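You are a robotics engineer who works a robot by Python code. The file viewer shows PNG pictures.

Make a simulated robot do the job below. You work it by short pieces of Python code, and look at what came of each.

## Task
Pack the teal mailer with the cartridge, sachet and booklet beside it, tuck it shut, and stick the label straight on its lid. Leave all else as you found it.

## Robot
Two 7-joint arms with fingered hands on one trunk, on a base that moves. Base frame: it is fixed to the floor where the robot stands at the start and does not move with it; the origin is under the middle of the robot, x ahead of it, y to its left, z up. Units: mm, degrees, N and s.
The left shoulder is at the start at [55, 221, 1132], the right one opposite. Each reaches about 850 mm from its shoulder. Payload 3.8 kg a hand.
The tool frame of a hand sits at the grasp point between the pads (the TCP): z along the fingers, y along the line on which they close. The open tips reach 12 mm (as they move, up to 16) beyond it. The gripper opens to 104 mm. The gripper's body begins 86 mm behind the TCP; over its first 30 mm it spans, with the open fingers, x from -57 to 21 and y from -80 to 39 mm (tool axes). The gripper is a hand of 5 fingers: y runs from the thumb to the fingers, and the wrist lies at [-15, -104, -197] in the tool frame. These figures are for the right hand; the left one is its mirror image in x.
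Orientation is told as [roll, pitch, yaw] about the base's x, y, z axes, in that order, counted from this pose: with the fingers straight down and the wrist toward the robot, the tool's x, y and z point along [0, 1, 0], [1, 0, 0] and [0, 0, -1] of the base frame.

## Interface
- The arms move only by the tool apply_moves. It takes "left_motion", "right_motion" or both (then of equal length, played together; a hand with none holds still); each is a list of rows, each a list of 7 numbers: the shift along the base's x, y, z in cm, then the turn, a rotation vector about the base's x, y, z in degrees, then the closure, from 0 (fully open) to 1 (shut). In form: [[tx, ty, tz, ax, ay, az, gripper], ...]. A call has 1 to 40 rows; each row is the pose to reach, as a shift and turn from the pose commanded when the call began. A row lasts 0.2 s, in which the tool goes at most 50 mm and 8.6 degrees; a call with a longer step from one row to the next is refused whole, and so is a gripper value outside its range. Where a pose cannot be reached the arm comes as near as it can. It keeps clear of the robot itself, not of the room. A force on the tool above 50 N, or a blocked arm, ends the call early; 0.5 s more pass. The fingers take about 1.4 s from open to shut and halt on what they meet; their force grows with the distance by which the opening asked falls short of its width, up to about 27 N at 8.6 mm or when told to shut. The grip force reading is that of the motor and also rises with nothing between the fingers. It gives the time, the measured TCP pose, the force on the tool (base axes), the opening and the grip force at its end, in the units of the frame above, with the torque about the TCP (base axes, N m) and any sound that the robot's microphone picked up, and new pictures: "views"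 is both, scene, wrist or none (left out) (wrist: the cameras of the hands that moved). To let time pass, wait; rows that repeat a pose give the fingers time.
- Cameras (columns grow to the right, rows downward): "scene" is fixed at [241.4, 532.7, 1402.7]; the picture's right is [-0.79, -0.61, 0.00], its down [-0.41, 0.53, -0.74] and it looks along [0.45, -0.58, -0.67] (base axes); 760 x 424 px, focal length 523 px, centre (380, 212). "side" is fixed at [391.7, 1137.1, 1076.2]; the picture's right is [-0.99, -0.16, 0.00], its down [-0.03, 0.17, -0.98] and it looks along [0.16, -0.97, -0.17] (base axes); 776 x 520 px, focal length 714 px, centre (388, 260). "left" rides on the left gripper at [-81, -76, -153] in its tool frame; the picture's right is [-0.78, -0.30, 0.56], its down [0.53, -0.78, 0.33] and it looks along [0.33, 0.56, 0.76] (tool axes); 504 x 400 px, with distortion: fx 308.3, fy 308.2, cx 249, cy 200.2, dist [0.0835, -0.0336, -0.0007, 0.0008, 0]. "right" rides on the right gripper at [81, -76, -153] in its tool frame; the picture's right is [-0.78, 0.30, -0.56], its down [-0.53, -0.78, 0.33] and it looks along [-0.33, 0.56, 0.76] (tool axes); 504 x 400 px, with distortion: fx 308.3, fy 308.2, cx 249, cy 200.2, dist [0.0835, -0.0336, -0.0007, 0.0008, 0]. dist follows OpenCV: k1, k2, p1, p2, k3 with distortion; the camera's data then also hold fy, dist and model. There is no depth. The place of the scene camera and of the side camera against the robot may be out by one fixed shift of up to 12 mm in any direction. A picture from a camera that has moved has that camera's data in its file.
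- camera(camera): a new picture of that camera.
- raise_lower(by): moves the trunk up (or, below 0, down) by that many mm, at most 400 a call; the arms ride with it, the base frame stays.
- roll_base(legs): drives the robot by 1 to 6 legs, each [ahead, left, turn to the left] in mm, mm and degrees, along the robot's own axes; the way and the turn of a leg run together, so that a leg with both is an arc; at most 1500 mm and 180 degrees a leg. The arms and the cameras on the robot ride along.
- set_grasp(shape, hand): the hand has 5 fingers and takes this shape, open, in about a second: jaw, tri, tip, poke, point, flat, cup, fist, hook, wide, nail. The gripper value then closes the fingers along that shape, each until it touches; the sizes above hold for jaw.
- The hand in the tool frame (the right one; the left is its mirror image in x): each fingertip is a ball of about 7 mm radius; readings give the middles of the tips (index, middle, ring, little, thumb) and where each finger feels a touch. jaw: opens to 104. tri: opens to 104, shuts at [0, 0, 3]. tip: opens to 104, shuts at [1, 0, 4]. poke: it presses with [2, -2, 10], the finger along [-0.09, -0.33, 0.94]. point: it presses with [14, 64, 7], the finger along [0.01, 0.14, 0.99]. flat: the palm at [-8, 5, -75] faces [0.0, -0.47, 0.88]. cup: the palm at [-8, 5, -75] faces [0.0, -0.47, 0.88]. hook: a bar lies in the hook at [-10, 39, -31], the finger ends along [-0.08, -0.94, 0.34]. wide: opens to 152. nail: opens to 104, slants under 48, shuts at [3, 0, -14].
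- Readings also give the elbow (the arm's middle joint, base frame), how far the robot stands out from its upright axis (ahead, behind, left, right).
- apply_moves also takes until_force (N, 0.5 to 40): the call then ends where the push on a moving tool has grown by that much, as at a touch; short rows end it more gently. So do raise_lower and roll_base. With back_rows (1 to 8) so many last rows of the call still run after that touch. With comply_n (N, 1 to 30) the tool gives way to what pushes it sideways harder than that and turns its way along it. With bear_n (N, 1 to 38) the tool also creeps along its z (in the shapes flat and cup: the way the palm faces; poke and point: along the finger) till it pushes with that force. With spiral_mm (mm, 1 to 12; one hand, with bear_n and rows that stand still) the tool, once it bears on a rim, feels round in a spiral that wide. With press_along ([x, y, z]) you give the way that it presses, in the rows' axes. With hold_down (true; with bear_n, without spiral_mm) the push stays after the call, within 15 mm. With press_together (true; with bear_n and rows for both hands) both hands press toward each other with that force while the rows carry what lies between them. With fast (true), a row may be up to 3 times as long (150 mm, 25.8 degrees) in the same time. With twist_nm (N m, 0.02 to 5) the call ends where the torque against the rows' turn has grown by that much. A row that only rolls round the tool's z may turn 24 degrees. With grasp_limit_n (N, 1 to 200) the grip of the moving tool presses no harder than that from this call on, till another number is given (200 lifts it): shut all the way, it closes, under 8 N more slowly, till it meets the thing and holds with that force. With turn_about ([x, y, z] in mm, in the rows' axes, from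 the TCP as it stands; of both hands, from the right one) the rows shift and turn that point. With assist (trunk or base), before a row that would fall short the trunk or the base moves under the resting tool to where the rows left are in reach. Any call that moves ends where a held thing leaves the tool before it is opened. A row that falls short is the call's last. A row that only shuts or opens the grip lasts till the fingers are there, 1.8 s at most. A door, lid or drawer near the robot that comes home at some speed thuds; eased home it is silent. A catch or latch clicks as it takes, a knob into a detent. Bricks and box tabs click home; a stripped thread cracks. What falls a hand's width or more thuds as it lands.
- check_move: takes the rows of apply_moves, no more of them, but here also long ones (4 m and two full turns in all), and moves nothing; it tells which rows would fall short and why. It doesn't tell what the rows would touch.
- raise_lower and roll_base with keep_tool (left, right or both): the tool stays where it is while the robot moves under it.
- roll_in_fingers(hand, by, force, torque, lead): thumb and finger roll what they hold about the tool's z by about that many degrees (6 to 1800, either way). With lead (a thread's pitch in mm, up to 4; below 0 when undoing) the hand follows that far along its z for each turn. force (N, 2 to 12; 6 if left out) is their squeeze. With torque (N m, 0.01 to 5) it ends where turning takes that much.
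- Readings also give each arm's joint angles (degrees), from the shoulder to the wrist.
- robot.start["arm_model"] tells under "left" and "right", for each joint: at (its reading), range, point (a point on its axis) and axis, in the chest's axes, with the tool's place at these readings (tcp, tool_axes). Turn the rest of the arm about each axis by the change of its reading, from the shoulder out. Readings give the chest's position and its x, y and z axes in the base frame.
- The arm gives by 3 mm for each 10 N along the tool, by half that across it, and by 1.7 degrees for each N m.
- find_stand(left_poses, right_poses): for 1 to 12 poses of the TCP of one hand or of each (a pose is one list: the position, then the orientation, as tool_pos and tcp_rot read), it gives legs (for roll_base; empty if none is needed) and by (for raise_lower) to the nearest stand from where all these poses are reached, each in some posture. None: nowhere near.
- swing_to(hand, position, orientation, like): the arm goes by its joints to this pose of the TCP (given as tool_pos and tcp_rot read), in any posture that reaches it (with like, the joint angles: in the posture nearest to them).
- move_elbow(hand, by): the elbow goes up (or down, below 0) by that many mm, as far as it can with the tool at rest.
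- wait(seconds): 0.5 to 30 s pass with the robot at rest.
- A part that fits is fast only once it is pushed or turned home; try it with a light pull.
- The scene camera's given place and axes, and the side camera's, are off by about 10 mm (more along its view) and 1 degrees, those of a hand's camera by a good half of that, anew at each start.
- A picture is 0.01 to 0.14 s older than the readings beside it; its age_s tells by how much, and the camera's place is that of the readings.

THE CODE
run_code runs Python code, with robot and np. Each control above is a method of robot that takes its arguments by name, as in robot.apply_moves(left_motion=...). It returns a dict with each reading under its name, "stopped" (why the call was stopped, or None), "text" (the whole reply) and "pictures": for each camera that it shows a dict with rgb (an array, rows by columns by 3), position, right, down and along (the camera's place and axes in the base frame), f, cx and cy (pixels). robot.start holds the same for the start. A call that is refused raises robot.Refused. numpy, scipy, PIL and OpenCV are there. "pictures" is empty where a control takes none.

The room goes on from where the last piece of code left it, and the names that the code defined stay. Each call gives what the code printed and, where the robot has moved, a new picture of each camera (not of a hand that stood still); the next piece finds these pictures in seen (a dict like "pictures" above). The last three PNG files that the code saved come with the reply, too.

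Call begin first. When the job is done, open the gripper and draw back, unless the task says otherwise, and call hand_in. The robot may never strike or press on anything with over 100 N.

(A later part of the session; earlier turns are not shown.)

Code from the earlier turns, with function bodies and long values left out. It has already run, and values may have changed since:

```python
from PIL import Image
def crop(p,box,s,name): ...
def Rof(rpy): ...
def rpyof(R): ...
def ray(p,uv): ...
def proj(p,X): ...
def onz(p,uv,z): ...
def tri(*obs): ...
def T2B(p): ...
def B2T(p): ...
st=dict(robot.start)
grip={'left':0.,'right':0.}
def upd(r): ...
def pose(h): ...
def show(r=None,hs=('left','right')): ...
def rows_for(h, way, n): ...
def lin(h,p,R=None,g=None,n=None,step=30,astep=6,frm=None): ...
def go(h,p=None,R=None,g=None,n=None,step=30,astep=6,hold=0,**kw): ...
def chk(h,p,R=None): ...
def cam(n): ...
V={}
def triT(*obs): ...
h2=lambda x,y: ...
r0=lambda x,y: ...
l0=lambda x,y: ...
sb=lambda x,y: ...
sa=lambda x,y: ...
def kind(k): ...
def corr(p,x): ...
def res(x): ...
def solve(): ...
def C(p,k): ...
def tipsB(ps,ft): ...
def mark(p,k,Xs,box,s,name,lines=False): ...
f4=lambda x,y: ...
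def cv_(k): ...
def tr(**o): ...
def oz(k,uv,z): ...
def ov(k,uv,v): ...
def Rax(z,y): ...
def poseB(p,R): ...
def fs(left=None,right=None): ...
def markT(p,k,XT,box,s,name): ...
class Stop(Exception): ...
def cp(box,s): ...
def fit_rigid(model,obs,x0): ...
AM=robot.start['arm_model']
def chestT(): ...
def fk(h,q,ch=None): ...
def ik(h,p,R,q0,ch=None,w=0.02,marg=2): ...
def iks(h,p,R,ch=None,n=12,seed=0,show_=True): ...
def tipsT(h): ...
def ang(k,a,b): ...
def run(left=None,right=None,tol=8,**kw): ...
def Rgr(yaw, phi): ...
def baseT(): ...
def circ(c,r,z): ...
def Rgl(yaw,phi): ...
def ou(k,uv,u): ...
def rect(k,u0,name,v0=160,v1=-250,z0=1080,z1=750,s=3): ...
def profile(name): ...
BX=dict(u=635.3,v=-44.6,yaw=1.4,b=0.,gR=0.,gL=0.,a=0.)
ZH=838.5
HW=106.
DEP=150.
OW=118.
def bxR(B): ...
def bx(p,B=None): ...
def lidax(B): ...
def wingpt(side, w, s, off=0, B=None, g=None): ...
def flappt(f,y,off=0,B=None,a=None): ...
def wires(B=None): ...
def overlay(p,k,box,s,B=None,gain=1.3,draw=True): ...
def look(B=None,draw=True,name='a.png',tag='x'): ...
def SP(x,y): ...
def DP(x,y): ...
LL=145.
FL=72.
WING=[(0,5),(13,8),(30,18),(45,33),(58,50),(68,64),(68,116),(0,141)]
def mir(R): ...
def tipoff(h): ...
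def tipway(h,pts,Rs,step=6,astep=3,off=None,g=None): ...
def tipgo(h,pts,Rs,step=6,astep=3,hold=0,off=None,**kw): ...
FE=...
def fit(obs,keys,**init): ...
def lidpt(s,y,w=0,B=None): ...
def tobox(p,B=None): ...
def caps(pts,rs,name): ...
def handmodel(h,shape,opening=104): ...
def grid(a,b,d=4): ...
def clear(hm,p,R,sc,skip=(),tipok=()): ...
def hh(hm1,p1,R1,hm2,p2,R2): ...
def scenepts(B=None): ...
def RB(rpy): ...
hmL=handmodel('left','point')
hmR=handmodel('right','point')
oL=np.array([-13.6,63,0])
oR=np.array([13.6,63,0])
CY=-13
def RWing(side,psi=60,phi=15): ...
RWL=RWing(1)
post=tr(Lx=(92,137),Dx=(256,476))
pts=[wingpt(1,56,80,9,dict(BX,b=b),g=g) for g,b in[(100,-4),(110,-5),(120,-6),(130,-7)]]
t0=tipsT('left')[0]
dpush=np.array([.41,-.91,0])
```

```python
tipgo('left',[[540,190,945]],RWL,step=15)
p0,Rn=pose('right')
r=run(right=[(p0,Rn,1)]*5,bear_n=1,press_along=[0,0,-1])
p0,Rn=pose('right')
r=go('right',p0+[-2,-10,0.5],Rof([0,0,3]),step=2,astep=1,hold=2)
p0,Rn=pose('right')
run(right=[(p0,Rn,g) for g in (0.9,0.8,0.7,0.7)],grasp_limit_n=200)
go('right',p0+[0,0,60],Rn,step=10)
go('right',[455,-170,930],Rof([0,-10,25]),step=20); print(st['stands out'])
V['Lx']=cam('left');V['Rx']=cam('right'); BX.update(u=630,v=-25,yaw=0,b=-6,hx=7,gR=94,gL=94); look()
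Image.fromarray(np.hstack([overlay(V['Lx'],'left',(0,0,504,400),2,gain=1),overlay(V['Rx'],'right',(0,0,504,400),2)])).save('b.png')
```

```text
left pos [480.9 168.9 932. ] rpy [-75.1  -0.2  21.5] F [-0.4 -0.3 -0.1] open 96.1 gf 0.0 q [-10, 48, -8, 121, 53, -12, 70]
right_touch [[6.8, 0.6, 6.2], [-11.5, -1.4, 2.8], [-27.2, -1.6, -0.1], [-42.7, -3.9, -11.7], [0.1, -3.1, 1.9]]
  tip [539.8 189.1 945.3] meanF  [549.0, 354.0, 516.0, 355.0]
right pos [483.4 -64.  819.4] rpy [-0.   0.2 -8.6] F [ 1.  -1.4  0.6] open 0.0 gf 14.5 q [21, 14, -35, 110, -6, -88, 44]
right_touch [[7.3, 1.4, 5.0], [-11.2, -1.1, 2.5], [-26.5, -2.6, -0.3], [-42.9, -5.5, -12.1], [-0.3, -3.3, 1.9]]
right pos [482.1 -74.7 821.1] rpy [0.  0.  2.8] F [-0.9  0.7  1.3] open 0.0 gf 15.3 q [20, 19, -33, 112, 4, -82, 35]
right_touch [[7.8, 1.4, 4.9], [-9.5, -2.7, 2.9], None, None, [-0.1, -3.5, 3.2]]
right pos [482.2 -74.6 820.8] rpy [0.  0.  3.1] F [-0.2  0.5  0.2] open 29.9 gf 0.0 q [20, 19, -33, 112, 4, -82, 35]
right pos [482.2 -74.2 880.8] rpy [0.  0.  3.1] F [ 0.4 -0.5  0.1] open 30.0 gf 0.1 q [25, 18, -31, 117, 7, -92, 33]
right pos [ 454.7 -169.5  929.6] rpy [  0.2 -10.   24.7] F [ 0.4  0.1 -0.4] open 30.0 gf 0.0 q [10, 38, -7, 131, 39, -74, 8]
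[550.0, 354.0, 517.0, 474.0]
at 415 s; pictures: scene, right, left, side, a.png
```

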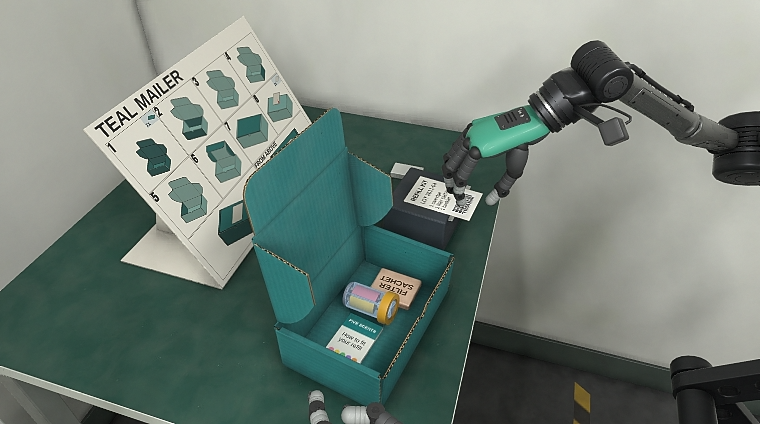

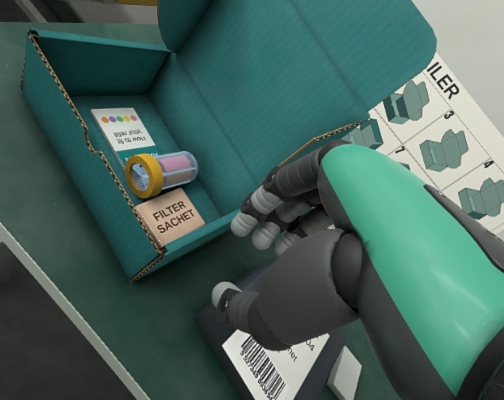

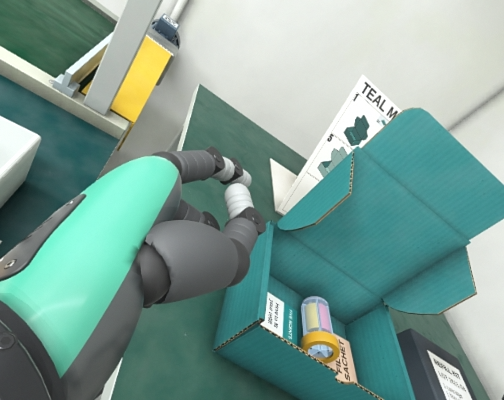

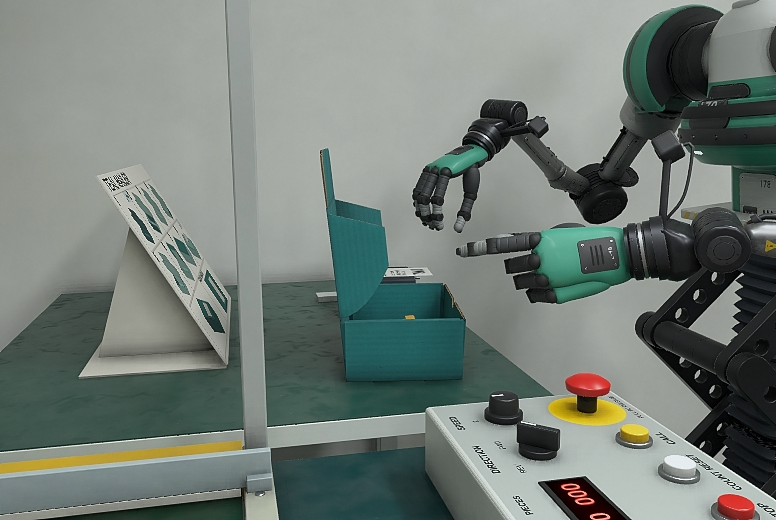

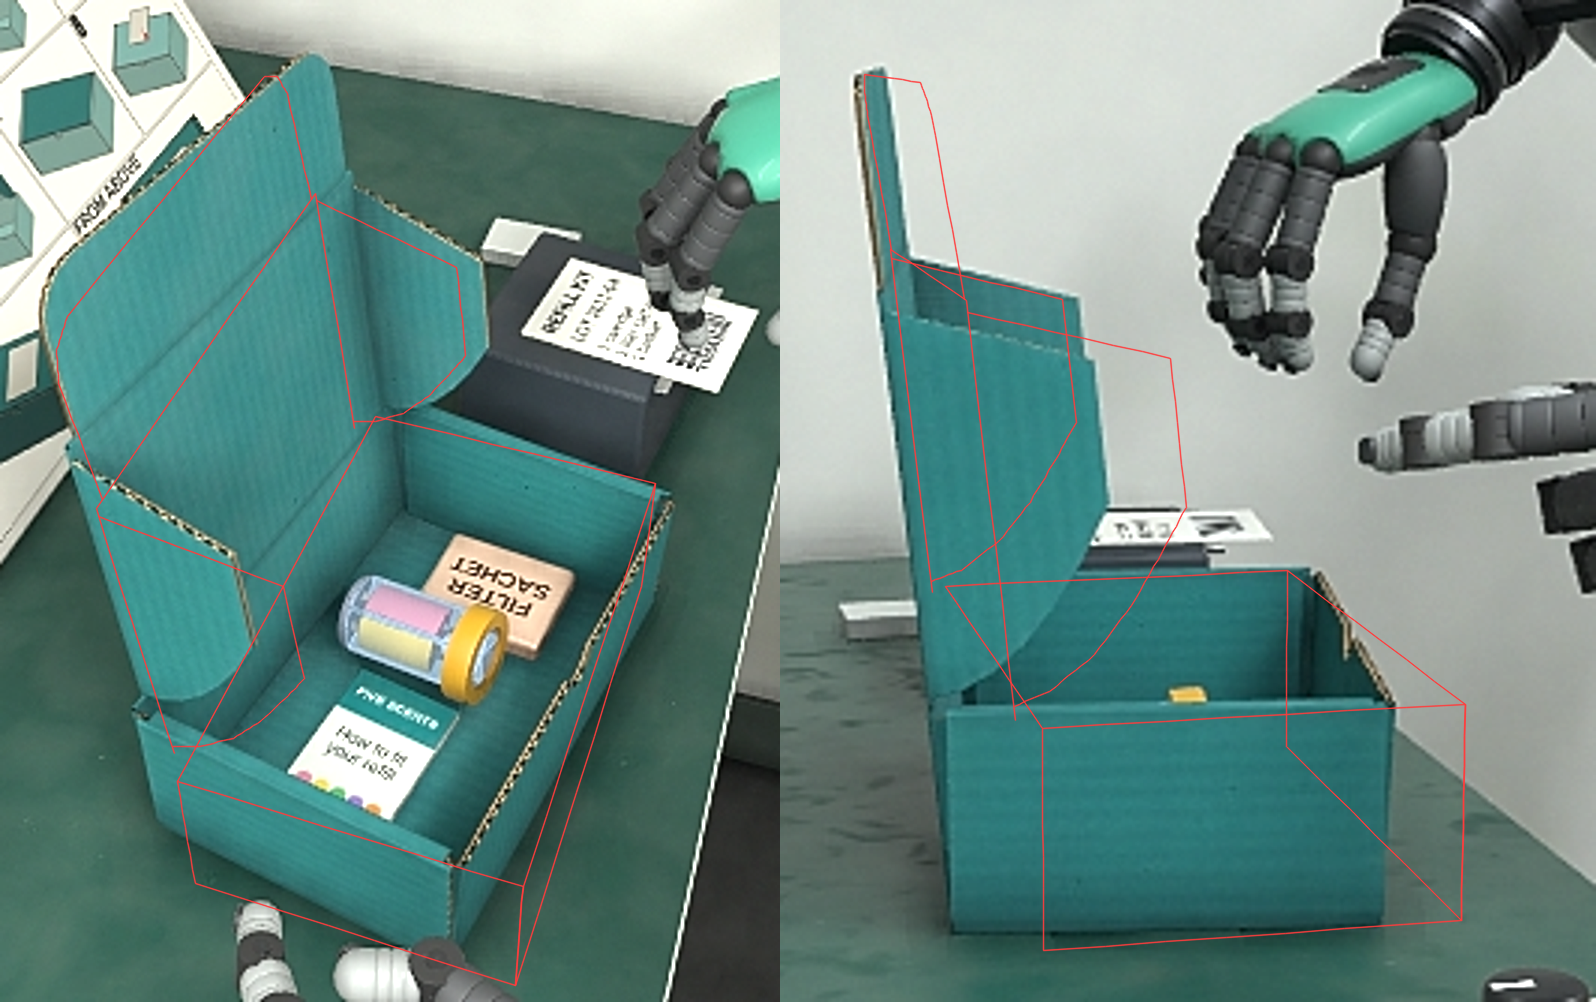

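```python
import inspect
obs=[('Sx','FRt',SP(668,495)),('Sx','FLt',SP(450,860)),('Sx','BLt',SP(138,715)),('Sx','BLb',SP(158,820)),('Sx','cR',SP(350,172)),('Sx','cL',SP(68,446)),('Sx','wRt',SP(483,260)),('Sx','wRl',SP(488,345)),('Sx','wLt',SP(234,555)),('Sx','wLl',SP(253,643)),
('Dx','FLt',DP(1386,703)),('Dx','FLb',DP(1383,925)),('Dx','BLt',DP(948,712)),('Dx','BLb',DP(952,932)),('Dx','wRt',DP(1080,297)),('Dx','wLt',DP(1094,361)),('Dx','wLl',DP(1109,505)),('Dx','cL',DP(880,290))]
fit(obs,['u','v','yaw','b','gR','gL','hx'],u=640,v=-48,yaw=-10)
look()
print(ZH,LL,HW)
for k,f in FE.items():
    print(k, tobox(f(BX)))
```

```text
{'u': 639.2, 'v': -46.2, 'yaw': -9.3, 'b': -5.2, 'gR': 93.9, 'gL': 90.4, 'a': -3.2, 'hx': 6.4} res [1.3 2.1 1.6 1.  0.7 2.6 1.  0.2 1.2 0.5 1.4 1.  0.8 0.5 0.7 0.9 0.6 1.8]
838.5 145.0 106.0
FRt [-150.  -118.   839.2]
FLt [-150.   118.   839.2]
BLt [  0.  118.  838.5]
BRt [  -0.  -118.   838.5]
FRb [-150.  -118.   759.7]
FLb [-150.   118.   759.7]
BLb [  0.  118.  759.7]
cL [ 19.5 104.  982.9]
cR [  19.5 -104.   982.9]
wLt [-50.8 105.6 960.2]
wLl [-55.5 105.6 908.4]
wRt [ -50.7 -101.4  960.2]
wRl [ -55.4 -101.4  908.4]
fL [  29.1   96.  1048.2]
fR [  29.1  -96.  1048.2]
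hL [  6.4 112.  838.5]
at 415 s; pictures: a.png
```

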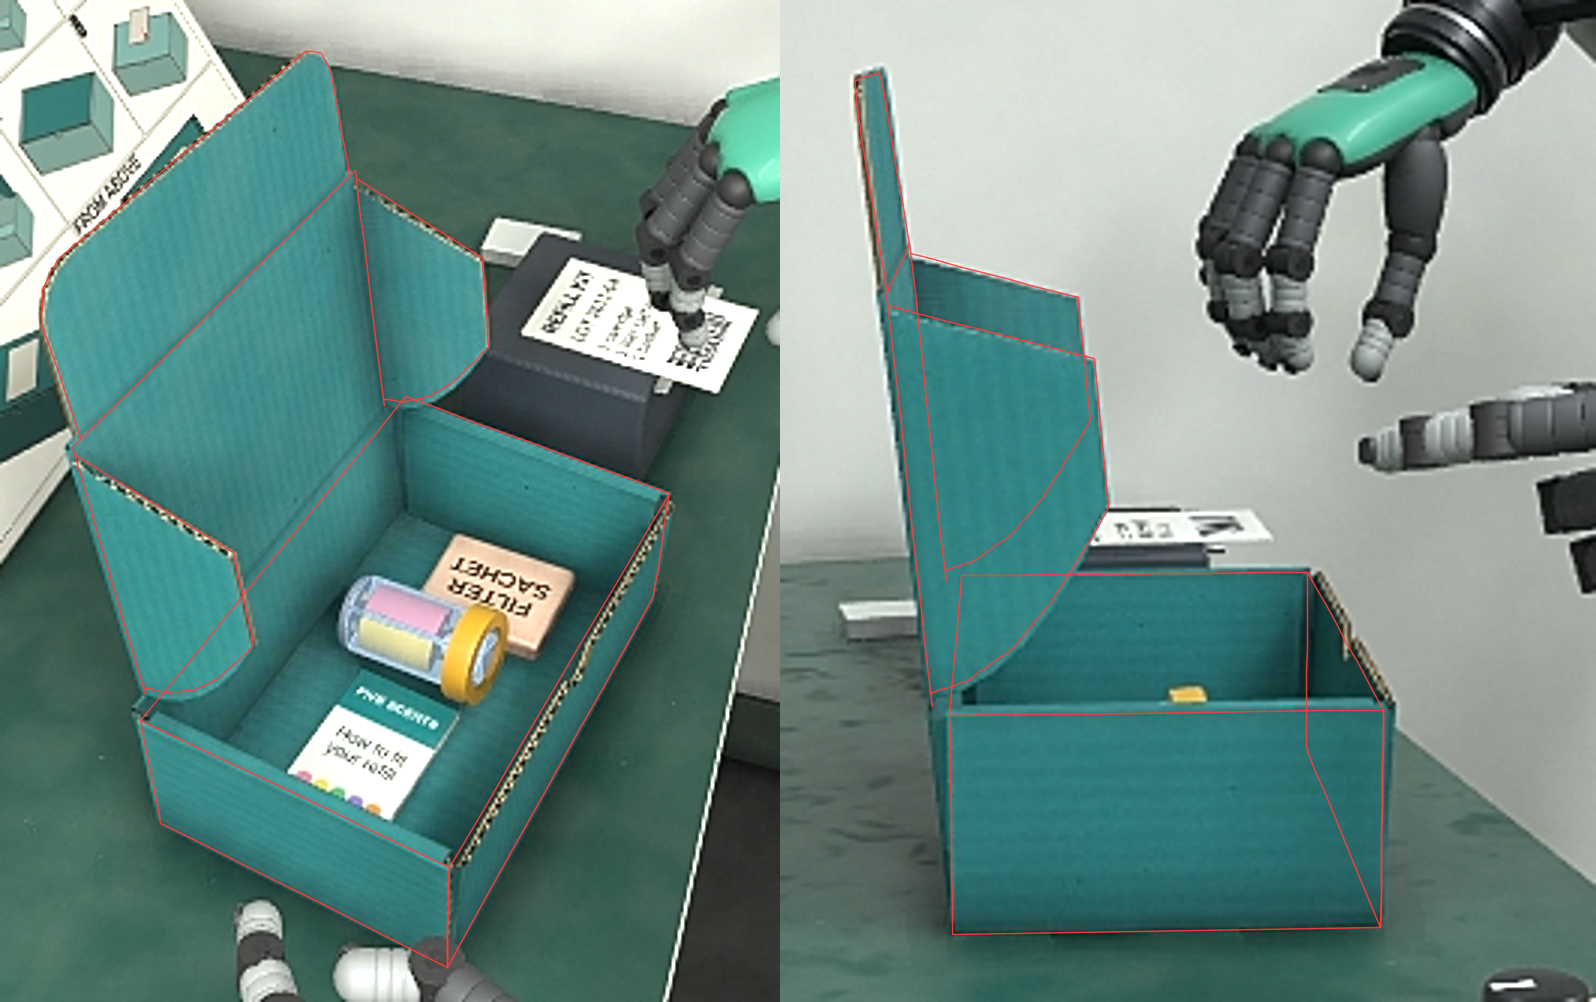

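```python
print(WING, FL, DEP, OW, CY)
print(st.keys())
print(baseT(), chestT())
```

```text
[(0, 5), (13, 8), (30, 18), (45, 33), (58, 50), (68, 64), (68, 116), (0, 141)] 72.0 150.0 118.0 -13
dict_keys(['stopped', 'text', 'time', 'left_tool_pos', 'left_tcp_rot', 'left_wrist_force', 'left_torque', 'left_opening', 'left_grip_force', 'left_shape', 'left_fingertips', 'left_joint angles', 'left_elbow', 'right_tool_pos', 'right_tcp_rot', 'right_wrist_force', 'right_torque', 'right_opening', 'right_grip_force', 'right_shape', 'right_fingertips', 'right_joint angles', 'right_elbow', 'trunk travel left (down, up)', 'robot x, y, heading', 'stands out', 'chest position', 'chest axes', 'pictures', 'arm_model', "right joints allow a turn about the tool's z of", 'stopped in row 9 (right hand)', 'left_mean force', 'right_mean force', 'right_touch', 'heard', 'stopped in row 3 (right hand)', 'stopped in row 16 (right hand)', 'stopped in row 7 (right hand)', 'left hand out of reach, approached as far as the arm can', "left joints allow a turn about the tool's z of", 'left_touch', 'the right hand was carried 11.0 mm aside', 'stopped in row 11 (right hand)', 'stopped in row 11 (left hand)', 'stopped in row 6 (left hand)', 'left_still pressing with', 'right_still pressing with', 'stopped in row 7 (left hand)'])
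[-4.9  7.6  0. ] (array([  -2.1,   12.6, 1189.1]), array([[ 1. ,  0. ,  0.1],
       [-0. ,  1. , -0. ],
       [-0.1,  0. ,  1. ]]))
at 415 s; pictures: none, as the robot has not moved
```

```python
oC=np.array([13.6,56,-5.])
def Rfl(p,y): return RB([0,p,y])
def rtip(B,R,y=-5):
    # ball centre for right finger on flap
    zb=bxR(B).T@R[:,2]; slope=np.degrees(np.arctan2(-zb[2],zb[0])); th=B['b']+B['a']
    if th<90-slope: return flappt(72,y,0.5,B)+R@np.array([0,7,5.])
    f=67-7*np.radians(th-(90-slope))
    return flappt(f,y,8.5,B)
for pl,yl,sl in [(-80,-30,115),(-70,-30,115),(-80,-35,120),(-60,-35,120)]:
    print('left',pl,yl,sl)
    for a,b in [(-3,-5),(20,-8),(45,-8),(60,-8),(70,-10)]:
        B=dict(BX,a=a,b=b); Rr=Rfl(-68,20); Rl=Rfl(pl,yl)
        pr=rtip(B,Rr)-Rr@oR; pl_=lidpt(sl,5,8.5,B)-Rl@oL; sc=scenepts(B)
        print('  ',a,b,hh(hmL,pl_,Rl,hmR,pr,Rr),clear(hmL,pl_,Rl,sc,tipok=[('lid',['t0'])]),clear(hmR,pr,Rr,sc,tipok=[('flap',['t0'])]))
for a,b in [(90,-12),(105,-15),(120,-15),(140,-15)]:
    B=dict(BX,a=a,b=b); Rr=Rfl(-68,20); pr=rtip(B,Rr)-Rr@oR; sc=scenepts(B); print(a,b,pr.round(),clear(hmR,pr,Rr,sc,tipok=[('flap',['t0'])]))
B=dict(BX);Rr=Rfl(-68,20);Rl=Rfl(-75,-30)
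iks('right',rtip(B,Rr)-Rr@oR,Rr,n=6); print(); iks('left',lidpt(118,5,8.5,B)-Rl@oL,Rl,n=6)
print(st['left_joint angles'],st['right_joint angles'],AM['left']['range'])
```

```text
left -80 -30 115
   -3 -5 (61.6, 'f0', 'th') (-34.4, 'walls', 'cuff') (3.4, 'flap', 'f2')
   20 -8 (66.8, 'f0', 'f1') (-34.9, 'walls', 'cuff') (4.6, 'flap', 'f0')
   45 -8 (68.8, 'f0', 'th') (-34.9, 'walls', 'cuff') (4.8, 'flap', 'f0')
   60 -8 (63.6, 'f0', 't4') (-34.9, 'walls', 'cuff') (4.9, 'flap', 'f0')
   70 -10 (58.6, 'f0', 't0') (-35.1, 'walls', 'cuff') (5.0, 'flap', 'f0')
left -70 -30 115
   -3 -5 (58.3, 'f0', 'th') (-13.0, 'wingL', 'palm') (3.4, 'flap', 'f2')
   20 -8 (63.2, 'f0', 'th') (-13.3, 'wingL', 'palm') (4.6, 'flap', 'f0')
   45 -8 (63.0, 'f0', 't4') (-13.3, 'wingL', 'palm') (4.8, 'flap', 'f0')
   60 -8 (58.2, 'f0', 't4') (-13.3, 'wingL', 'palm') (4.9, 'flap', 'f0')
   70 -10 (53.0, 'f0', 't0') (-12.8, 'wingL', 'palm') (5.0, 'flap', 'f0')
left -80 -35 120
   -3 -5 (58.6, 't0', 'f1') (-23.7, 'walls', 'cuff') (3.4, 'flap', 'f2')
   20 -8 (64.5, 't0', 'f1') (-23.7, 'walls', 'cuff') (4.6, 'flap', 'f0')
   45 -8 (67.4, 'f0', 't4') (-23.7, 'walls', 'cuff') (4.8, 'flap', 'f0')
   60 -8 (62.1, 'f0', 't0') (-23.7, 'walls', 'cuff') (4.9, 'flap', 'f0')
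   70 -10 (55.4, 'f0', 't0') (-24.0, 'walls', 'cuff') (5.0, 'flap', 'f0')
left -60 -35 120
   -3 -5 (52.5, 'f0', 'th') (-12.7, 'wingL', 'palm') (3.4, 'flap', 'f2')
   20 -8 (56.6, 'f0', 'th') (-13.5, 'wingL', 'palm') (4.6, 'flap', 'f0')
   45 -8 (51.4, 'cam', 'cam') (-13.5, 'wingL', 'palm') (4.8, 'flap', 'f0')
   60 -8 (48.8, 'cam', 'cam') (-13.5, 'wingL', 'palm') (4.9, 'flap', 'f0')
   70 -10 (43.8, 'f0', 't0') (-12.8, 'wingL', 'palm') (5.0, 'flap', 'f0')
90 -12 [592. -65. 944.] (5.9, 'flap', 'f0')
105 -15 [598. -66. 929.] (7.2, 'flap', 'f0')
120 -15 [600. -66. 912.] (8.5, 'flap', 'f2')
140 -15 [608. -67. 893.] (9.0, 'flap', 'f2')
  q [17, -3, -11, 96, -2, -3, 2] elbow [ 124. -189.  906.] wrist [ 440. -128.  977.]
  q [31, 26, -40, 96, -69, -28, 99] elbow [ 173. -320.  951.] wrist [ 440. -128.  977.]
  q [18, 1, -14, 96, -49, -4, 51] elbow [ 127. -206.  906.] wrist [ 440. -128.  977.]
  q [17, -9, -6, 96, 59, -6, -66] elbow [ 119. -161.  908.] wrist [ 440. -128.  977.]
  q [17, -5, -9, 96, 32, -3, -34] elbow [ 122. -179.  906.] wrist [ 440. -128.  977.]

  q [32, 4, -29, 58, -11, 36, 29] elbow [189. 241. 934.] wrist [486. 128. 846.]
  q [30, 1, -23, 58, -21, 37, 34] elbow [183. 227. 930.] wrist [486. 128. 846.]
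  q [31, 2, -26, 58, -17, 37, 32] elbow [185. 233. 932.] wrist [486. 128. 846.]
  q [40, 14, -52, 58, -153, -38, -170] elbow [216. 281. 957.] wrist [486. 128. 846.]
  q [39, 13, -50, 58, 22, 37, 12] elbow [213. 277. 953.] wrist [486. 128. 846.]
[-9.9, 48.8, -8.6, 120.9, 53.2, -12.1, 69.9] [9.9, 37.9, -7.1, 131.3, 39.3, -74.5, 8.0] [[-66.0, 170.0], [-23.0, 147.0], [-147.0, 147.0], [2.0, 144.0], [-164.0, 164.0], [-115.0, 115.0], [-172.0, 172.0]]
at 415 s; pictures: none, as the robot has not moved
```

```python
Bs=[dict(BX,a=a,b=b) for a,b in [(-3,-5),(30,-8),(55,-8)]]; scs=[scenepts(B) for B in Bs]
for yr in (15,25):
  for pl in (-50,-60):
    for yl in (0,-10):
      for y0 in (5,-10):
        res=[]
        for B,sc in zip(Bs,scs):
            Rr=Rfl(-68,yr); Rl=Rfl(pl,yl)
            pr=rtip(B,Rr,y0)-Rr@oR; pl_=lidpt(120,y0,8.5,B)-Rl@oL
            res.append((hh(hmL,pl_,Rl,hmR,pr,Rr),clear(hmL,pl_,Rl,sc,tipok=[('lid',['t0'])])))
        print(yr,pl,yl,y0,min(r[0] for r in res),sorted(r[1] for r in res)[0])
```

```text
15 -50 0 5 (-45.6, 'wrist', 'cam') (15.7, 'lid', 'f0')
15 -50 0 -10 (-45.6, 'wrist', 'cam') (15.7, 'lid', 'f0')
15 -50 -10 5 (-12.2, 'wrist', 'cam') (15.5, 'lid', 'f0')
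15 -50 -10 -10 (-12.2, 'wrist', 'cam') (15.5, 'lid', 'f0')
15 -60 0 5 (-14.1, 'wrist', 'cam') (17.1, 'lid', 'f0')
15 -60 0 -10 (-14.1, 'wrist', 'cam') (17.1, 'lid', 'f0')
15 -60 -10 5 (6.5, 'wrist', 'cam') (16.9, 'lid', 'f0')
15 -60 -10 -10 (6.5, 'wrist', 'cam') (16.8, 'lid', 'f0')
25 -50 0 5 (-18.9, 'wrist', 'cam') (15.7, 'lid', 'f0')
25 -50 0 -10 (-18.9, 'wrist', 'cam') (15.7, 'lid', 'f0')
25 -50 -10 5 (-14.1, 'cam', 'cam') (15.5, 'lid', 'f0')
25 -50 -10 -10 (-14.1, 'cam', 'cam') (15.5, 'lid', 'f0')
25 -60 0 5 (1.7, 'wrist', 'cam') (17.1, 'lid', 'f0')
25 -60 0 -10 (1.7, 'wrist', 'cam') (17.1, 'lid', 'f0')
25 -60 -10 5 (14.6, 'cam', 'cam') (16.9, 'lid', 'f0')
25 -60 -10 -10 (14.6, 'cam', 'cam') (16.8, 'lid', 'f0')
at 415 s; pictures: none, as the robot has not moved
```

```python
for yr,prr in ((30,-68),(30,-60),(35,-68)):
  for pl in (-62,-66):
    for yl in (-12,-16):
        y0=-8;res=[]
        for B,sc in zip(Bs,scs):
            Rr=Rfl(prr,yr); Rl=Rfl(pl,yl)
            pr=rtip(B,Rr,y0)-Rr@oR; pl_=lidpt(120,y0,8.5,B)-Rl@oL
            res.append((hh(hmL,pl_,Rl,hmR,pr,Rr),clear(hmL,pl_,Rl,sc,skip=('lid',))))
        print(yr,prr,pl,yl,y0,min(r[0] for r in res),sorted(r[1] for r in res)[0])
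go('right',[480,-170,1020],Rof([0,-40,20]))
upd(robot.set_grasp(shape='point',hand='right')); grip['right']=0
print(st['right_fingertips'],st['right_joint angles'],st['stands out'],grip)
```

```text
30 -68 -62 -12 -8 (19.5, 'cam', 'cam') (17.9, 'flap', 't0')
30 -68 -62 -16 -8 (23.1, 'cam', 'cam') (17.9, 'flap', 't0')
30 -68 -66 -12 -8 (33.5, 'cam', 'cam') (17.9, 'flap', 't0')
30 -68 -66 -16 -8 (36.1, 'cam', 'cam') (17.9, 'flap', 't0')
30 -60 -62 -12 -8 (43.5, 'f0', 't4') (17.9, 'flap', 't0')
30 -60 -62 -16 -8 (45.4, 'f0', 't4') (17.9, 'flap', 't0')
30 -60 -66 -12 -8 (47.0, 'f0', 't4') (17.9, 'flap', 't0')
30 -60 -66 -16 -8 (48.6, 'f0', 't4') (17.9, 'flap', 't0')
35 -68 -62 -12 -8 (23.0, 'cam', 'cam') (17.9, 'flap', 't0')
35 -68 -62 -16 -8 (30.0, 'cam', 'cam') (17.9, 'flap', 't0')
35 -68 -66 -12 -8 (36.1, 'cam', 'cam') (17.9, 'flap', 't0')
35 -68 -66 -16 -8 (41.6, 'cam', 'cam') (17.9, 'flap', 't0')
right pos [ 478.4 -172.4 1020.5] rpy [ -0.1 -40.   20.1] F [ 1.5 -0.3  0.3] open 30.0 gf 0.0 q [-3, 31, 4, 140, 32, -48, 6]
[[14.2, 64.3, -0.8], [-10.0, -8.7, -52.0], [-24.8, -9.4, -59.3], [-36.9, -11.0, -62.1], [17.2, 33.2, -27.1]] [-2.9, 31.0, 4.2, 139.9, 32.3, -48.4, 6.0] [550.0, 354.0, 517.0, 446.0] {'left': 0, 'right': 0}
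at 418 s; pictures: scene, right, side
```

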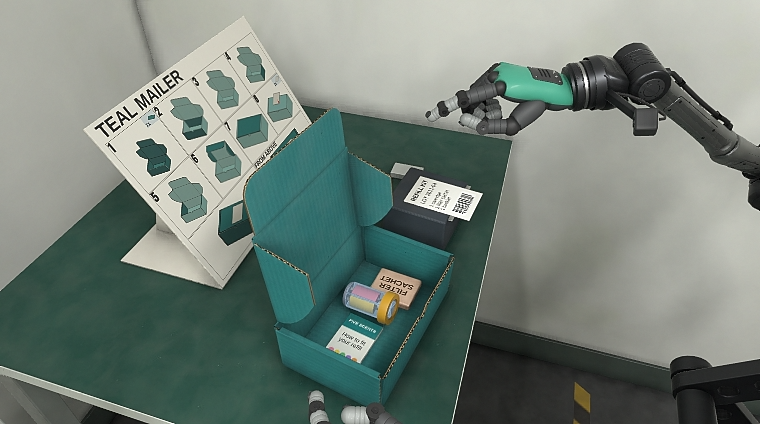

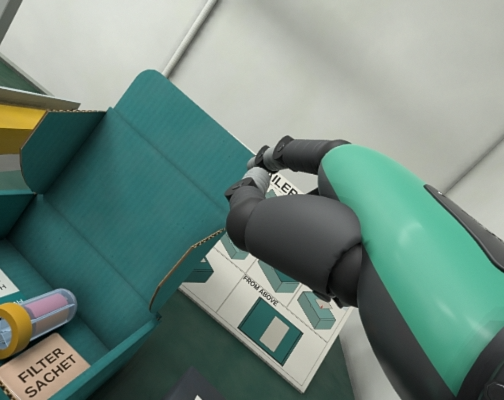

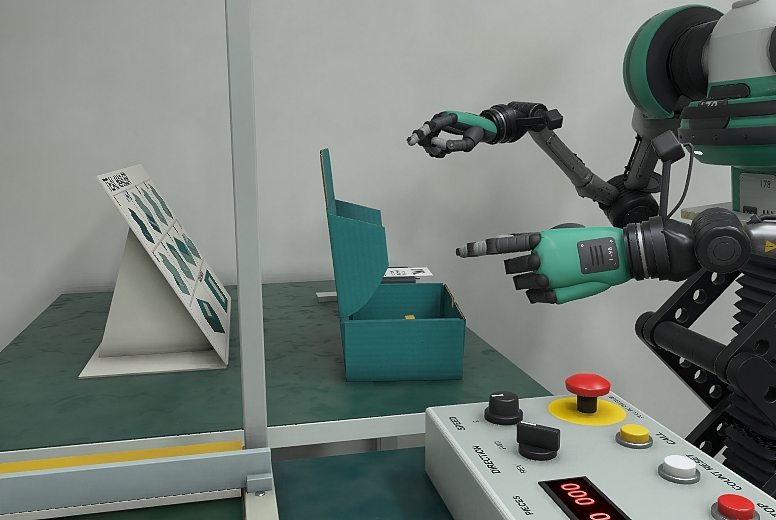

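```python
oR=np.array([14.0,64,-0.6]); 
Rr=Rfl(-62,30); Rl=Rfl(-64,-14); y0=-8
sc=scenepts(BX)
tR=rtip(BX,Rr,y0)
wr=tipway('right',[tR+[-50,-20,35],tR+[0,0,20]],Rr,step=25,astep=6,off=oR)
print(min(clear(hmR,p,R,sc) for p,R,g in wr))
tL=lidpt(120,y0,8.5)
wl=tipway('left',[np.array([560,140,975.]),lidpt(122,20,90),lidpt(120,y0,25)],Rl,step=25,astep=6,off=oL)
print(min(clear(hmL,p,R,sc) for p,R,g in wl), min(hh(hmL,p,R,hmR,wr[-1][0],wr[-1][1]) for p,R,g in wl),len(wl))
print(robot.check_move(left_motion=rows_for('left',wl,len(wl)))['text'])
print(robot.check_move(right_motion=rows_for('right',wr,len(wr)))['text'])
```

```text
(-0.2, 'flap', 'f2')
(16.6, 'lid', 't0') (66.0, 'f0', 'th') 24
every row is in reach
left fingertips at the last pose, as now bent (base frame): [[607.0, 172.0, 959.0], [527.0, 197.0, 921.0], [523.0, 214.0, 922.0], [518.0, 226.0, 923.0], [569.0, 168.0, 942.0]]
every row is in reach
right fingertips at the last pose, as now bent (base frame): [[652.0, 186.0, 1078.0], [608.0, 116.0, 1038.0], [612.0, 99.0, 1040.0], [617.0, 88.0, 1041.0], [621.0, 164.0, 1063.0]]
at 418 s; pictures: scene, side
```

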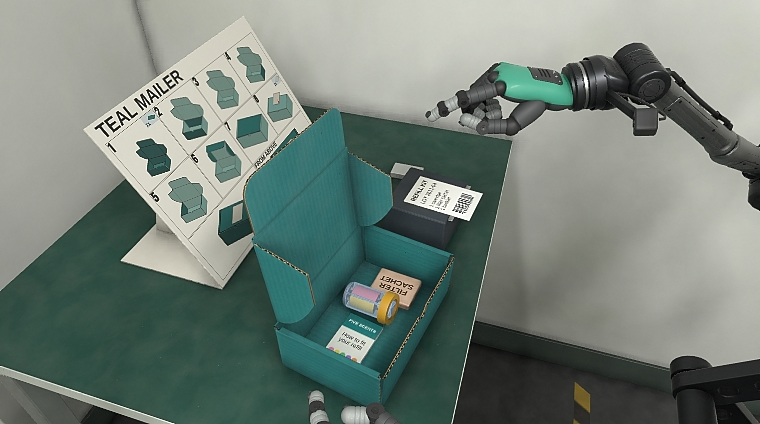

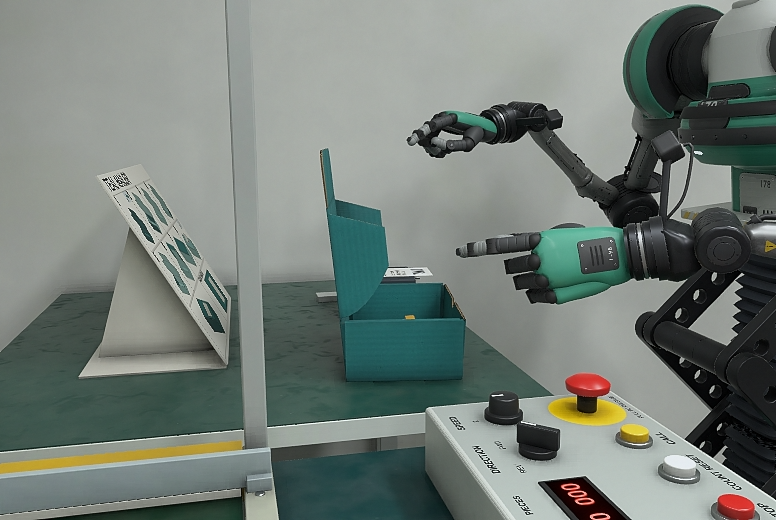

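```python
for yr,prr in ((15,-66),(20,-66),(20,-72),(15,-60),(10,-62),(25,-70)):
  for pl,yl in ((-66,-16),(-68,-18),(-70,-20)):
        res=[]
        for B,sc in zip(Bs,scs):
            Rr=Rfl(prr,yr); Rl=Rfl(pl,yl)
            pr=rtip(B,Rr,y0)-Rr@oR; pl_=lidpt(120,y0,8.5,B)-Rl@oL
            res.append((hh(hmL,pl_,Rl,hmR,pr,Rr),clear(hmL,pl_,Rl,sc,skip=('lid','flap')),clear(hmR,pr,Rr,sc,tipok=[('flap',['t0','f0'])])))
        print(yr,prr,pl,yl,min(r[0] for r in res),min(r[1] for r in res),min(r[2] for r in res))
```

```text
15 -66 -66 -16 (38.2, 'f0', 'th') (19.5, 'walls', 'cuff') (7.6, 'flap', 'f2')
15 -66 -68 -18 (40.2, 'f0', 'th') (11.9, 'walls', 'cuff') (7.6, 'flap', 'f2')
15 -66 -70 -20 (42.3, 'f0', 'th') (3.9, 'walls', 'cuff') (7.6, 'flap', 'f2')
20 -66 -66 -16 (39.7, 'cam', 'cam') (19.5, 'walls', 'cuff') (3.5, 'flap', 'f2')
20 -66 -68 -18 (43.5, 'f0', 'th') (11.9, 'walls', 'cuff') (3.5, 'flap', 'f2')
20 -66 -70 -20 (45.6, 'f0', 'th') (3.9, 'walls', 'cuff') (3.5, 'flap', 'f2')
20 -72 -66 -16 (19.8, 'cam', 'cam') (19.5, 'walls', 'cuff') (1.3, 'flap', 'f2')
20 -72 -68 -18 (25.9, 'cam', 'cam') (11.9, 'walls', 'cuff') (1.3, 'flap', 'f2')
20 -72 -70 -20 (32.9, 'cam', 'cam') (3.9, 'walls', 'cuff') (1.3, 'flap', 'f2')
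15 -60 -66 -16 (44.6, 'f0', 'th') (19.5, 'walls', 'cuff') (9.5, 'flap', 'f2')
15 -60 -68 -18 (47.9, 'f0', 't4') (11.9, 'walls', 'cuff') (9.5, 'flap', 'f2')
15 -60 -70 -20 (50.2, 'f0', 't4') (3.9, 'walls', 'cuff') (9.5, 'flap', 'f2')
10 -62 -66 -16 (40.8, 'f0', 'th') (19.5, 'walls', 'cuff') (13.1, 'flap', 'f2')
10 -62 -68 -18 (42.7, 'f0', 'th') (11.9, 'walls', 'cuff') (13.1, 'flap', 'f2')
10 -62 -70 -20 (44.7, 'f0', 'th') (3.9, 'walls', 'cuff') (13.1, 'flap', 'f2')
25 -70 -66 -16 (25.5, 'cam', 'cam') (19.5, 'walls', 'cuff') (-2.1, 'flap', 'f2')
25 -70 -68 -18 (33.4, 'cam', 'cam') (11.9, 'walls', 'cuff') (-2.1, 'flap', 'f2')
25 -70 -70 -20 (41.6, 'cam', 'cam') (3.9, 'walls', 'cuff') (-2.1, 'flap', 'f2')
at 418 s; pictures: none, as the robot has not moved
```

```python
Rr=Rfl(-63,10); Rl=Rfl(-65,-16); y0=-5
tR=rtip(BX,Rr,y0)
tipgo('right',[tR+[-50,-20,35],tR+[0,0,18]],Rr,step=25,astep=6,off=oR,hold=2)
wl=tipway('left',[np.array([560,140,975.]),lidpt(122,20,90),lidpt(120,y0,22)],Rl,step=25,astep=6,off=oL)
pr,R_=pose('right')
c1=min(clear(hmL,p,R,sc) for p,R,g in wl); c2=min(hh(hmL,p,R,hmR,pr,R_) for p,R,g in wl); print(c1,c2)
if c1[0]>8 and c2[0]>15:
    tipgo('left',[np.array([560,140,975.]),lidpt(122,20,90),lidpt(120,y0,22)],Rl,step=25,astep=6,off=oL,hold=2)
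look()
print(tobox(tipsT('left')[0]),tobox(tipsT('right')[0]))
```

```text
right pos [ 648.4  -68.  1019. ] rpy [ -0.3 -63.2   0.9] F [-0.6  0.2  0. ] open 96.0 gf 0.1 q [18, -6, -16, 101, -50, -20, 43]
  tip [ 676.9  -53.5 1074.8] meanF [0.01, 0.24, -0.02] [688.0, 354.0, 517.0, 355.0]
(19.5, 'lid', 't0') (21.7, 'f0', 'cam')
left pos [614.5 -27.3 903.1] rpy [ -1.  -64.9 -24.4] F [ 0.6 -0.   0. ] open 96.1 gf 0.1 q [16, -2, -23, 83, -7, 9, 10]
  tip [632.4 -50.  959.9] meanF [0.56, -0.16, -0.25] [687.0, 354.0, 334.0, 355.0]
[ -6.2  -4.9 959.9] [  38.1   -1.1 1075.2]
at 426 s; pictures: scene, right, left, side, a.png
```

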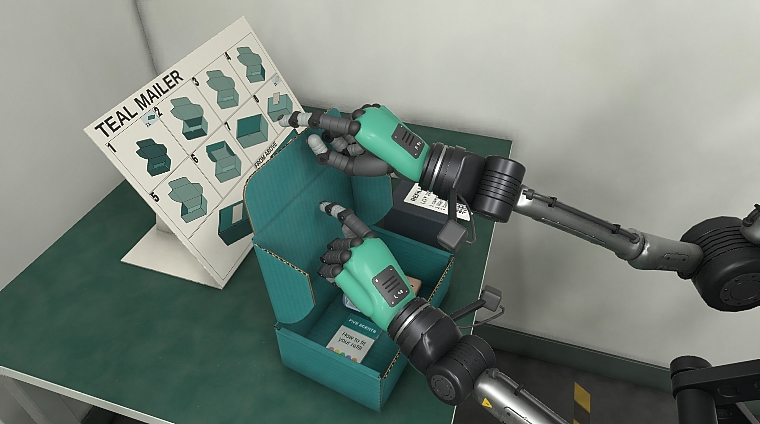

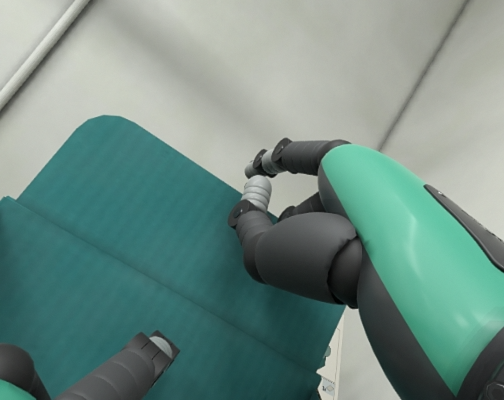

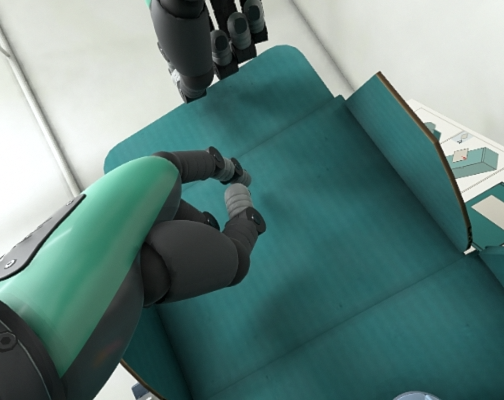

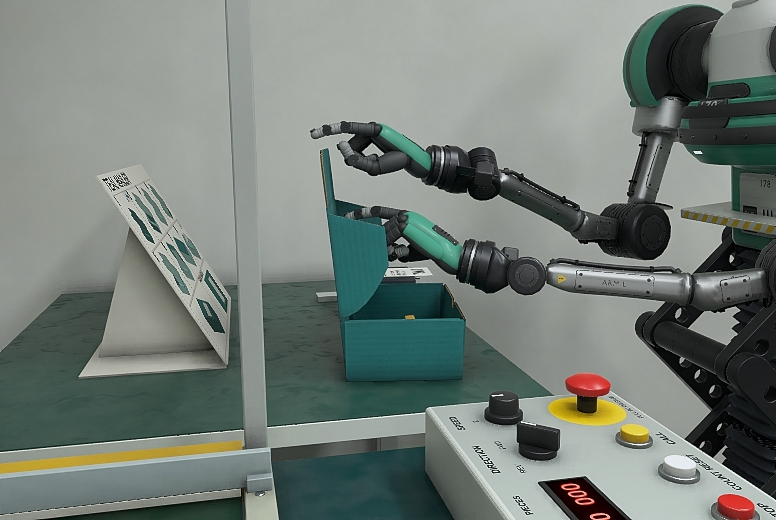

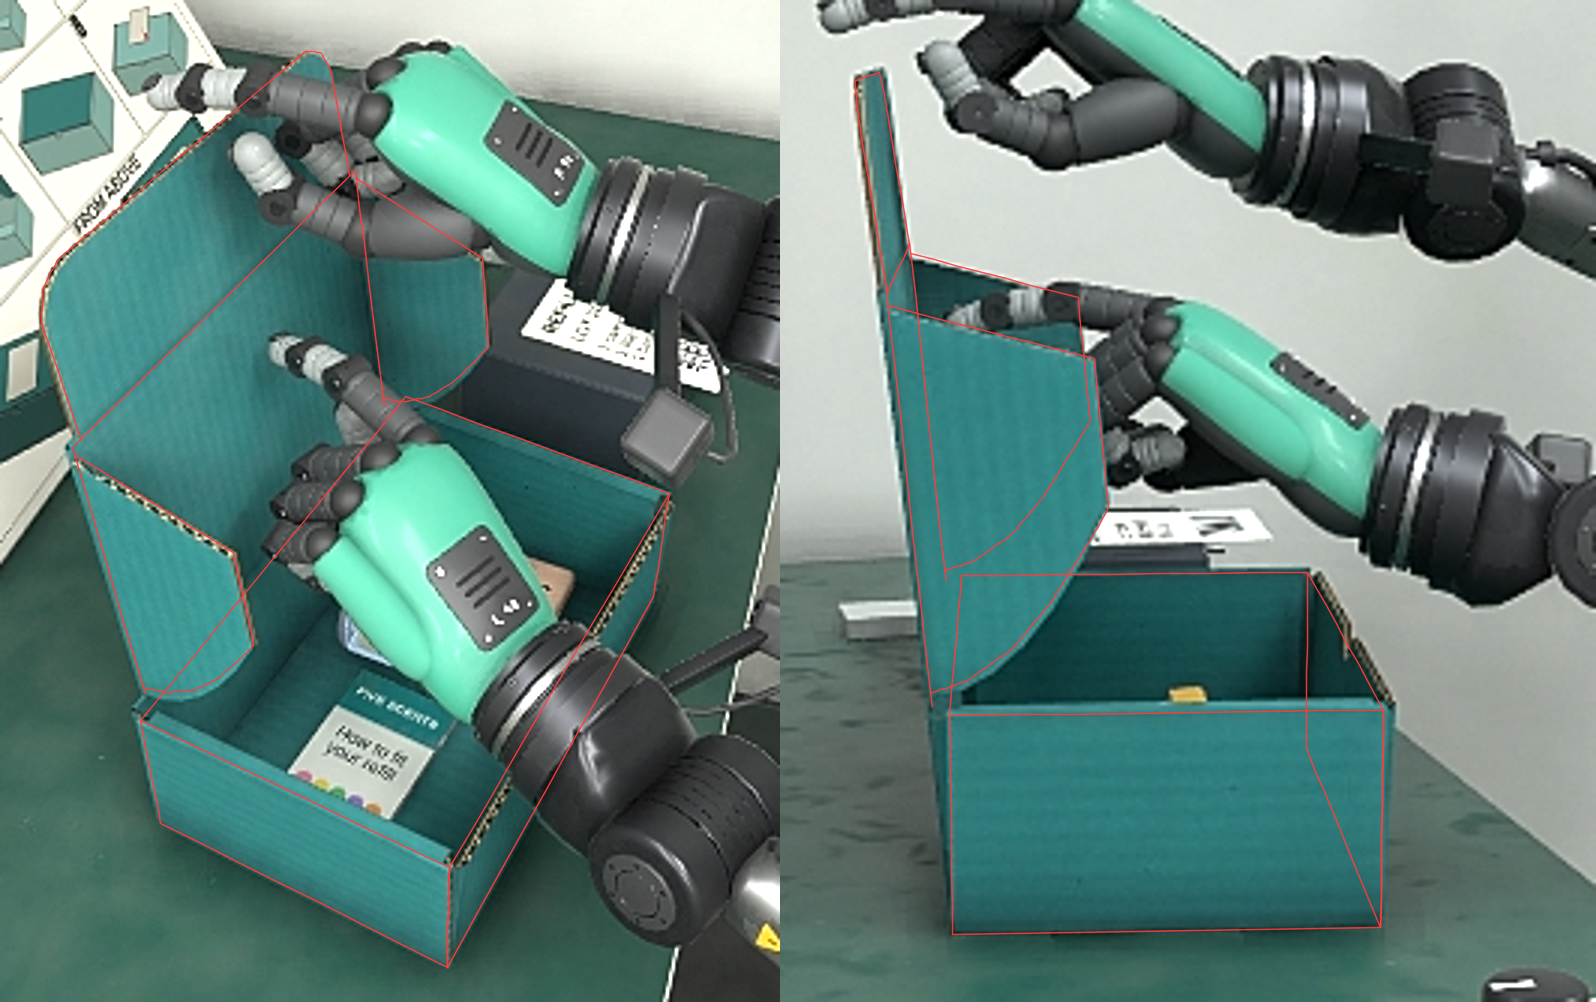

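```python
def rtip(B,R,y=-5,pre=0.5):
    d=R@np.array([0.01,0.14,0.99]); n=R@np.array([0,0.99,-0.14]); db=bxR(B).T@d
    slope=np.degrees(np.arctan2(-db[2],db[0])); th=B['b']+B['a']
    if th<90-slope: return flappt(72,y,1.5,B)+(7-pre)*n+5*d
    f=67-7*np.radians(th-(90-slope))
    return flappt(f,y,8.5-pre,B)
tipgo('left',[lidpt(120,y0,9)],Rl,step=4,off=oL,hold=4)
tipgo('right',[rtip(BX,Rr,y0,pre=-4)],Rr,step=4,off=oR,hold=4)
tipgo('right',[rtip(BX,Rr,y0,pre=0)],Rr,step=1.5,off=oR,hold=5)
print(st.get('right_touch'), st['text'][-900:])
```

```text
left pos [627.8 -28.8 900.4] rpy [  0.  -65.3 -25.2] F [ 0.8 -0.5 -0.8] open 96.1 gf 0.2 q [19, -2, -23, 79, -7, 11, 10]
  tip [645.1 -51.6 957.3] meanF [0.17, -0.19, -0.03] [688.0, 354.0, 334.0, 355.0]
right pos [ 649.4  -70.2 1005.1] rpy [ -0.2 -63.    0.8] F [-0.9 -0.5 -0.3] open 96.0 gf 0.0 q [18, -3, -18, 99, -57, -20, 53]
  tip [ 678.1  -55.8 1060.9] meanF [0.07, 0.16, -0.3] [689.0, 354.0, 334.0, 355.0]
right pos [ 647.9  -70.8 1001.2] rpy [ -0.3 -63.2   0.9] F [-0.2 -0.2  0.5] open 0.0 gf 0.1 q [19, 2, -21, 99, -59, -23, 60]
left_touch [[-10.7, 69.4, 4.8], None, None, None, None]
right_touch [[14.0, 56.4, -7.1], None, None, None, None]
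  tip [ 676.5  -56.3 1057. ] meanF [0.25, 0.13, 0.31] [687.0, 354.0, 334.0, 355.0]
[[14.0, 56.4, -7.1], None, None, None, None] , -23.2, 78.6, -7.1, 10.8, 10.3]
left_elbow: [47.5, 240.5, 907.8]
right_tool_pos: [631.7, 160.6, 1001.2]
right_tcp_rot: [-0.3, -63.2, 21.4]
right_wrist_force: [-0.1, -0.2, 0.5]
right_mean force: [0.19, 0.21, 0.31]
right_torque: [0.02, -0.01, 0.01]
right_opening: 0.0
right_grip_force: 0.1
right_shape: point
right_fingertips: [[14.0, 62.8, 0.4], [-10.3, -7.1, -57.5], [-25.2, -9.3, -63.0], [-37.2, -10.2, -66.8], [18.2, 30.1, -26.6]]
right_touch: [[14.0, 56.4, -7.1], -, -, -, -]
right_joint angles: [19.0, 1.5, -21.0, 99.2, -59.3, -23.4, 59.9]
right_elbow: [193.5, -146.4, 906.3]
right joints allow a turn about the tool's z of: [10.0, -110.0]
trunk travel left (down, up): [-261.0, 196.0]
robot x, y, heading: [-7.3, 5.4, 20.5]
stands out: [687.0, 354.0, 334.0, 355.0]
chest position: [-7.3, 11.3, 1188.4]
chest axes: [[0.9327, 0.3462, -0.1012], [-0.348, 0.9375, -0.0001], [0.0948, 0.0353, 0.9949]]
at 431 s; pictures: scene, right, left, side
```

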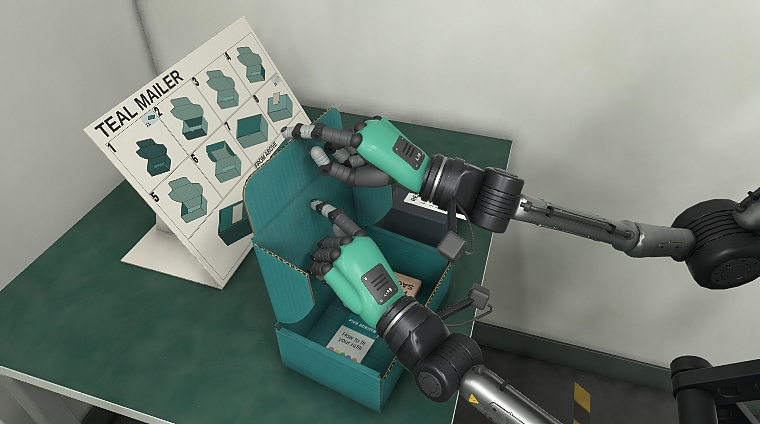

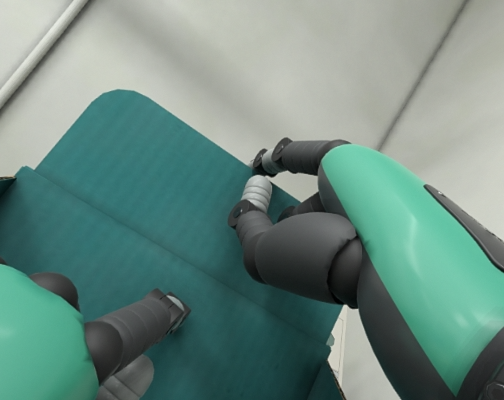

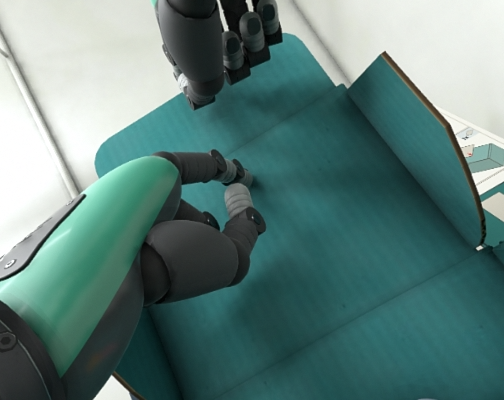

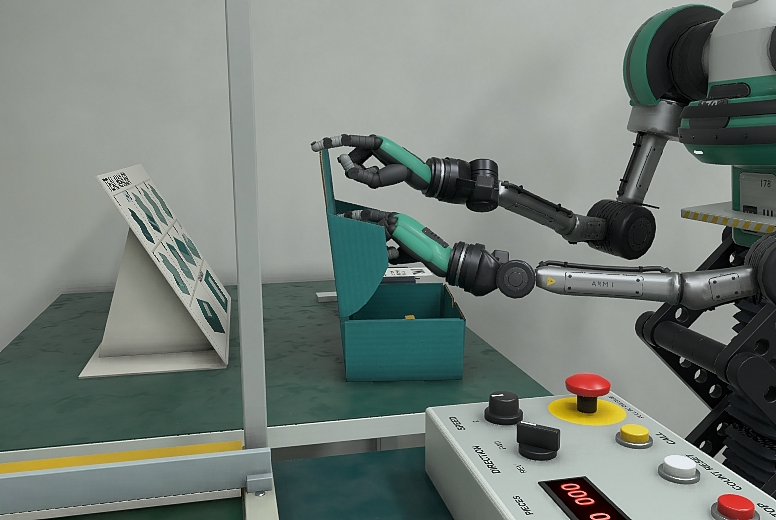

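```python
pts=[rtip(dict(BX,a=a),Rr,y0,pre=2.0) for a in (-3,2,8,14,20,26,32)]
r=tipgo('right',pts,Rr,step=3.5,off=oR,hold=4)
print(r.get('right_touch'),r.get('left_touch'),B2T(r['left_mean force']) if 'left_mean force' in r else r['left_wrist_force'], r['right_fingertips'][0])
look(dict(BX,a=32))
```

```text
right pos [604.3 -62.8 996.6] rpy [  1.3 -63.2  -0.3] F [ 2.7 -0.4  4.3] open 95.9 gf 0.1 q [17, 13, -31, 108, -62, -35, 70]
left_touch [[-10.2, 70.4, 5.6], None, None, None, None]
right_touch [[14.4, 56.6, -4.6], None, None, None, None]
  tip [ 632.2  -48.9 1052. ] meanF [2.21, -0.05, 4.19] [657.0, 354.0, 334.0, 355.0]
[[14.4, 56.6, -4.6], None, None, None, None] [[-10.2, 70.4, 5.6], None, None, None, None] [-3.4  0.3 -1.5] [14.0, 62.0, 0.2]
at 436 s; pictures: scene, right, side, a.png
```

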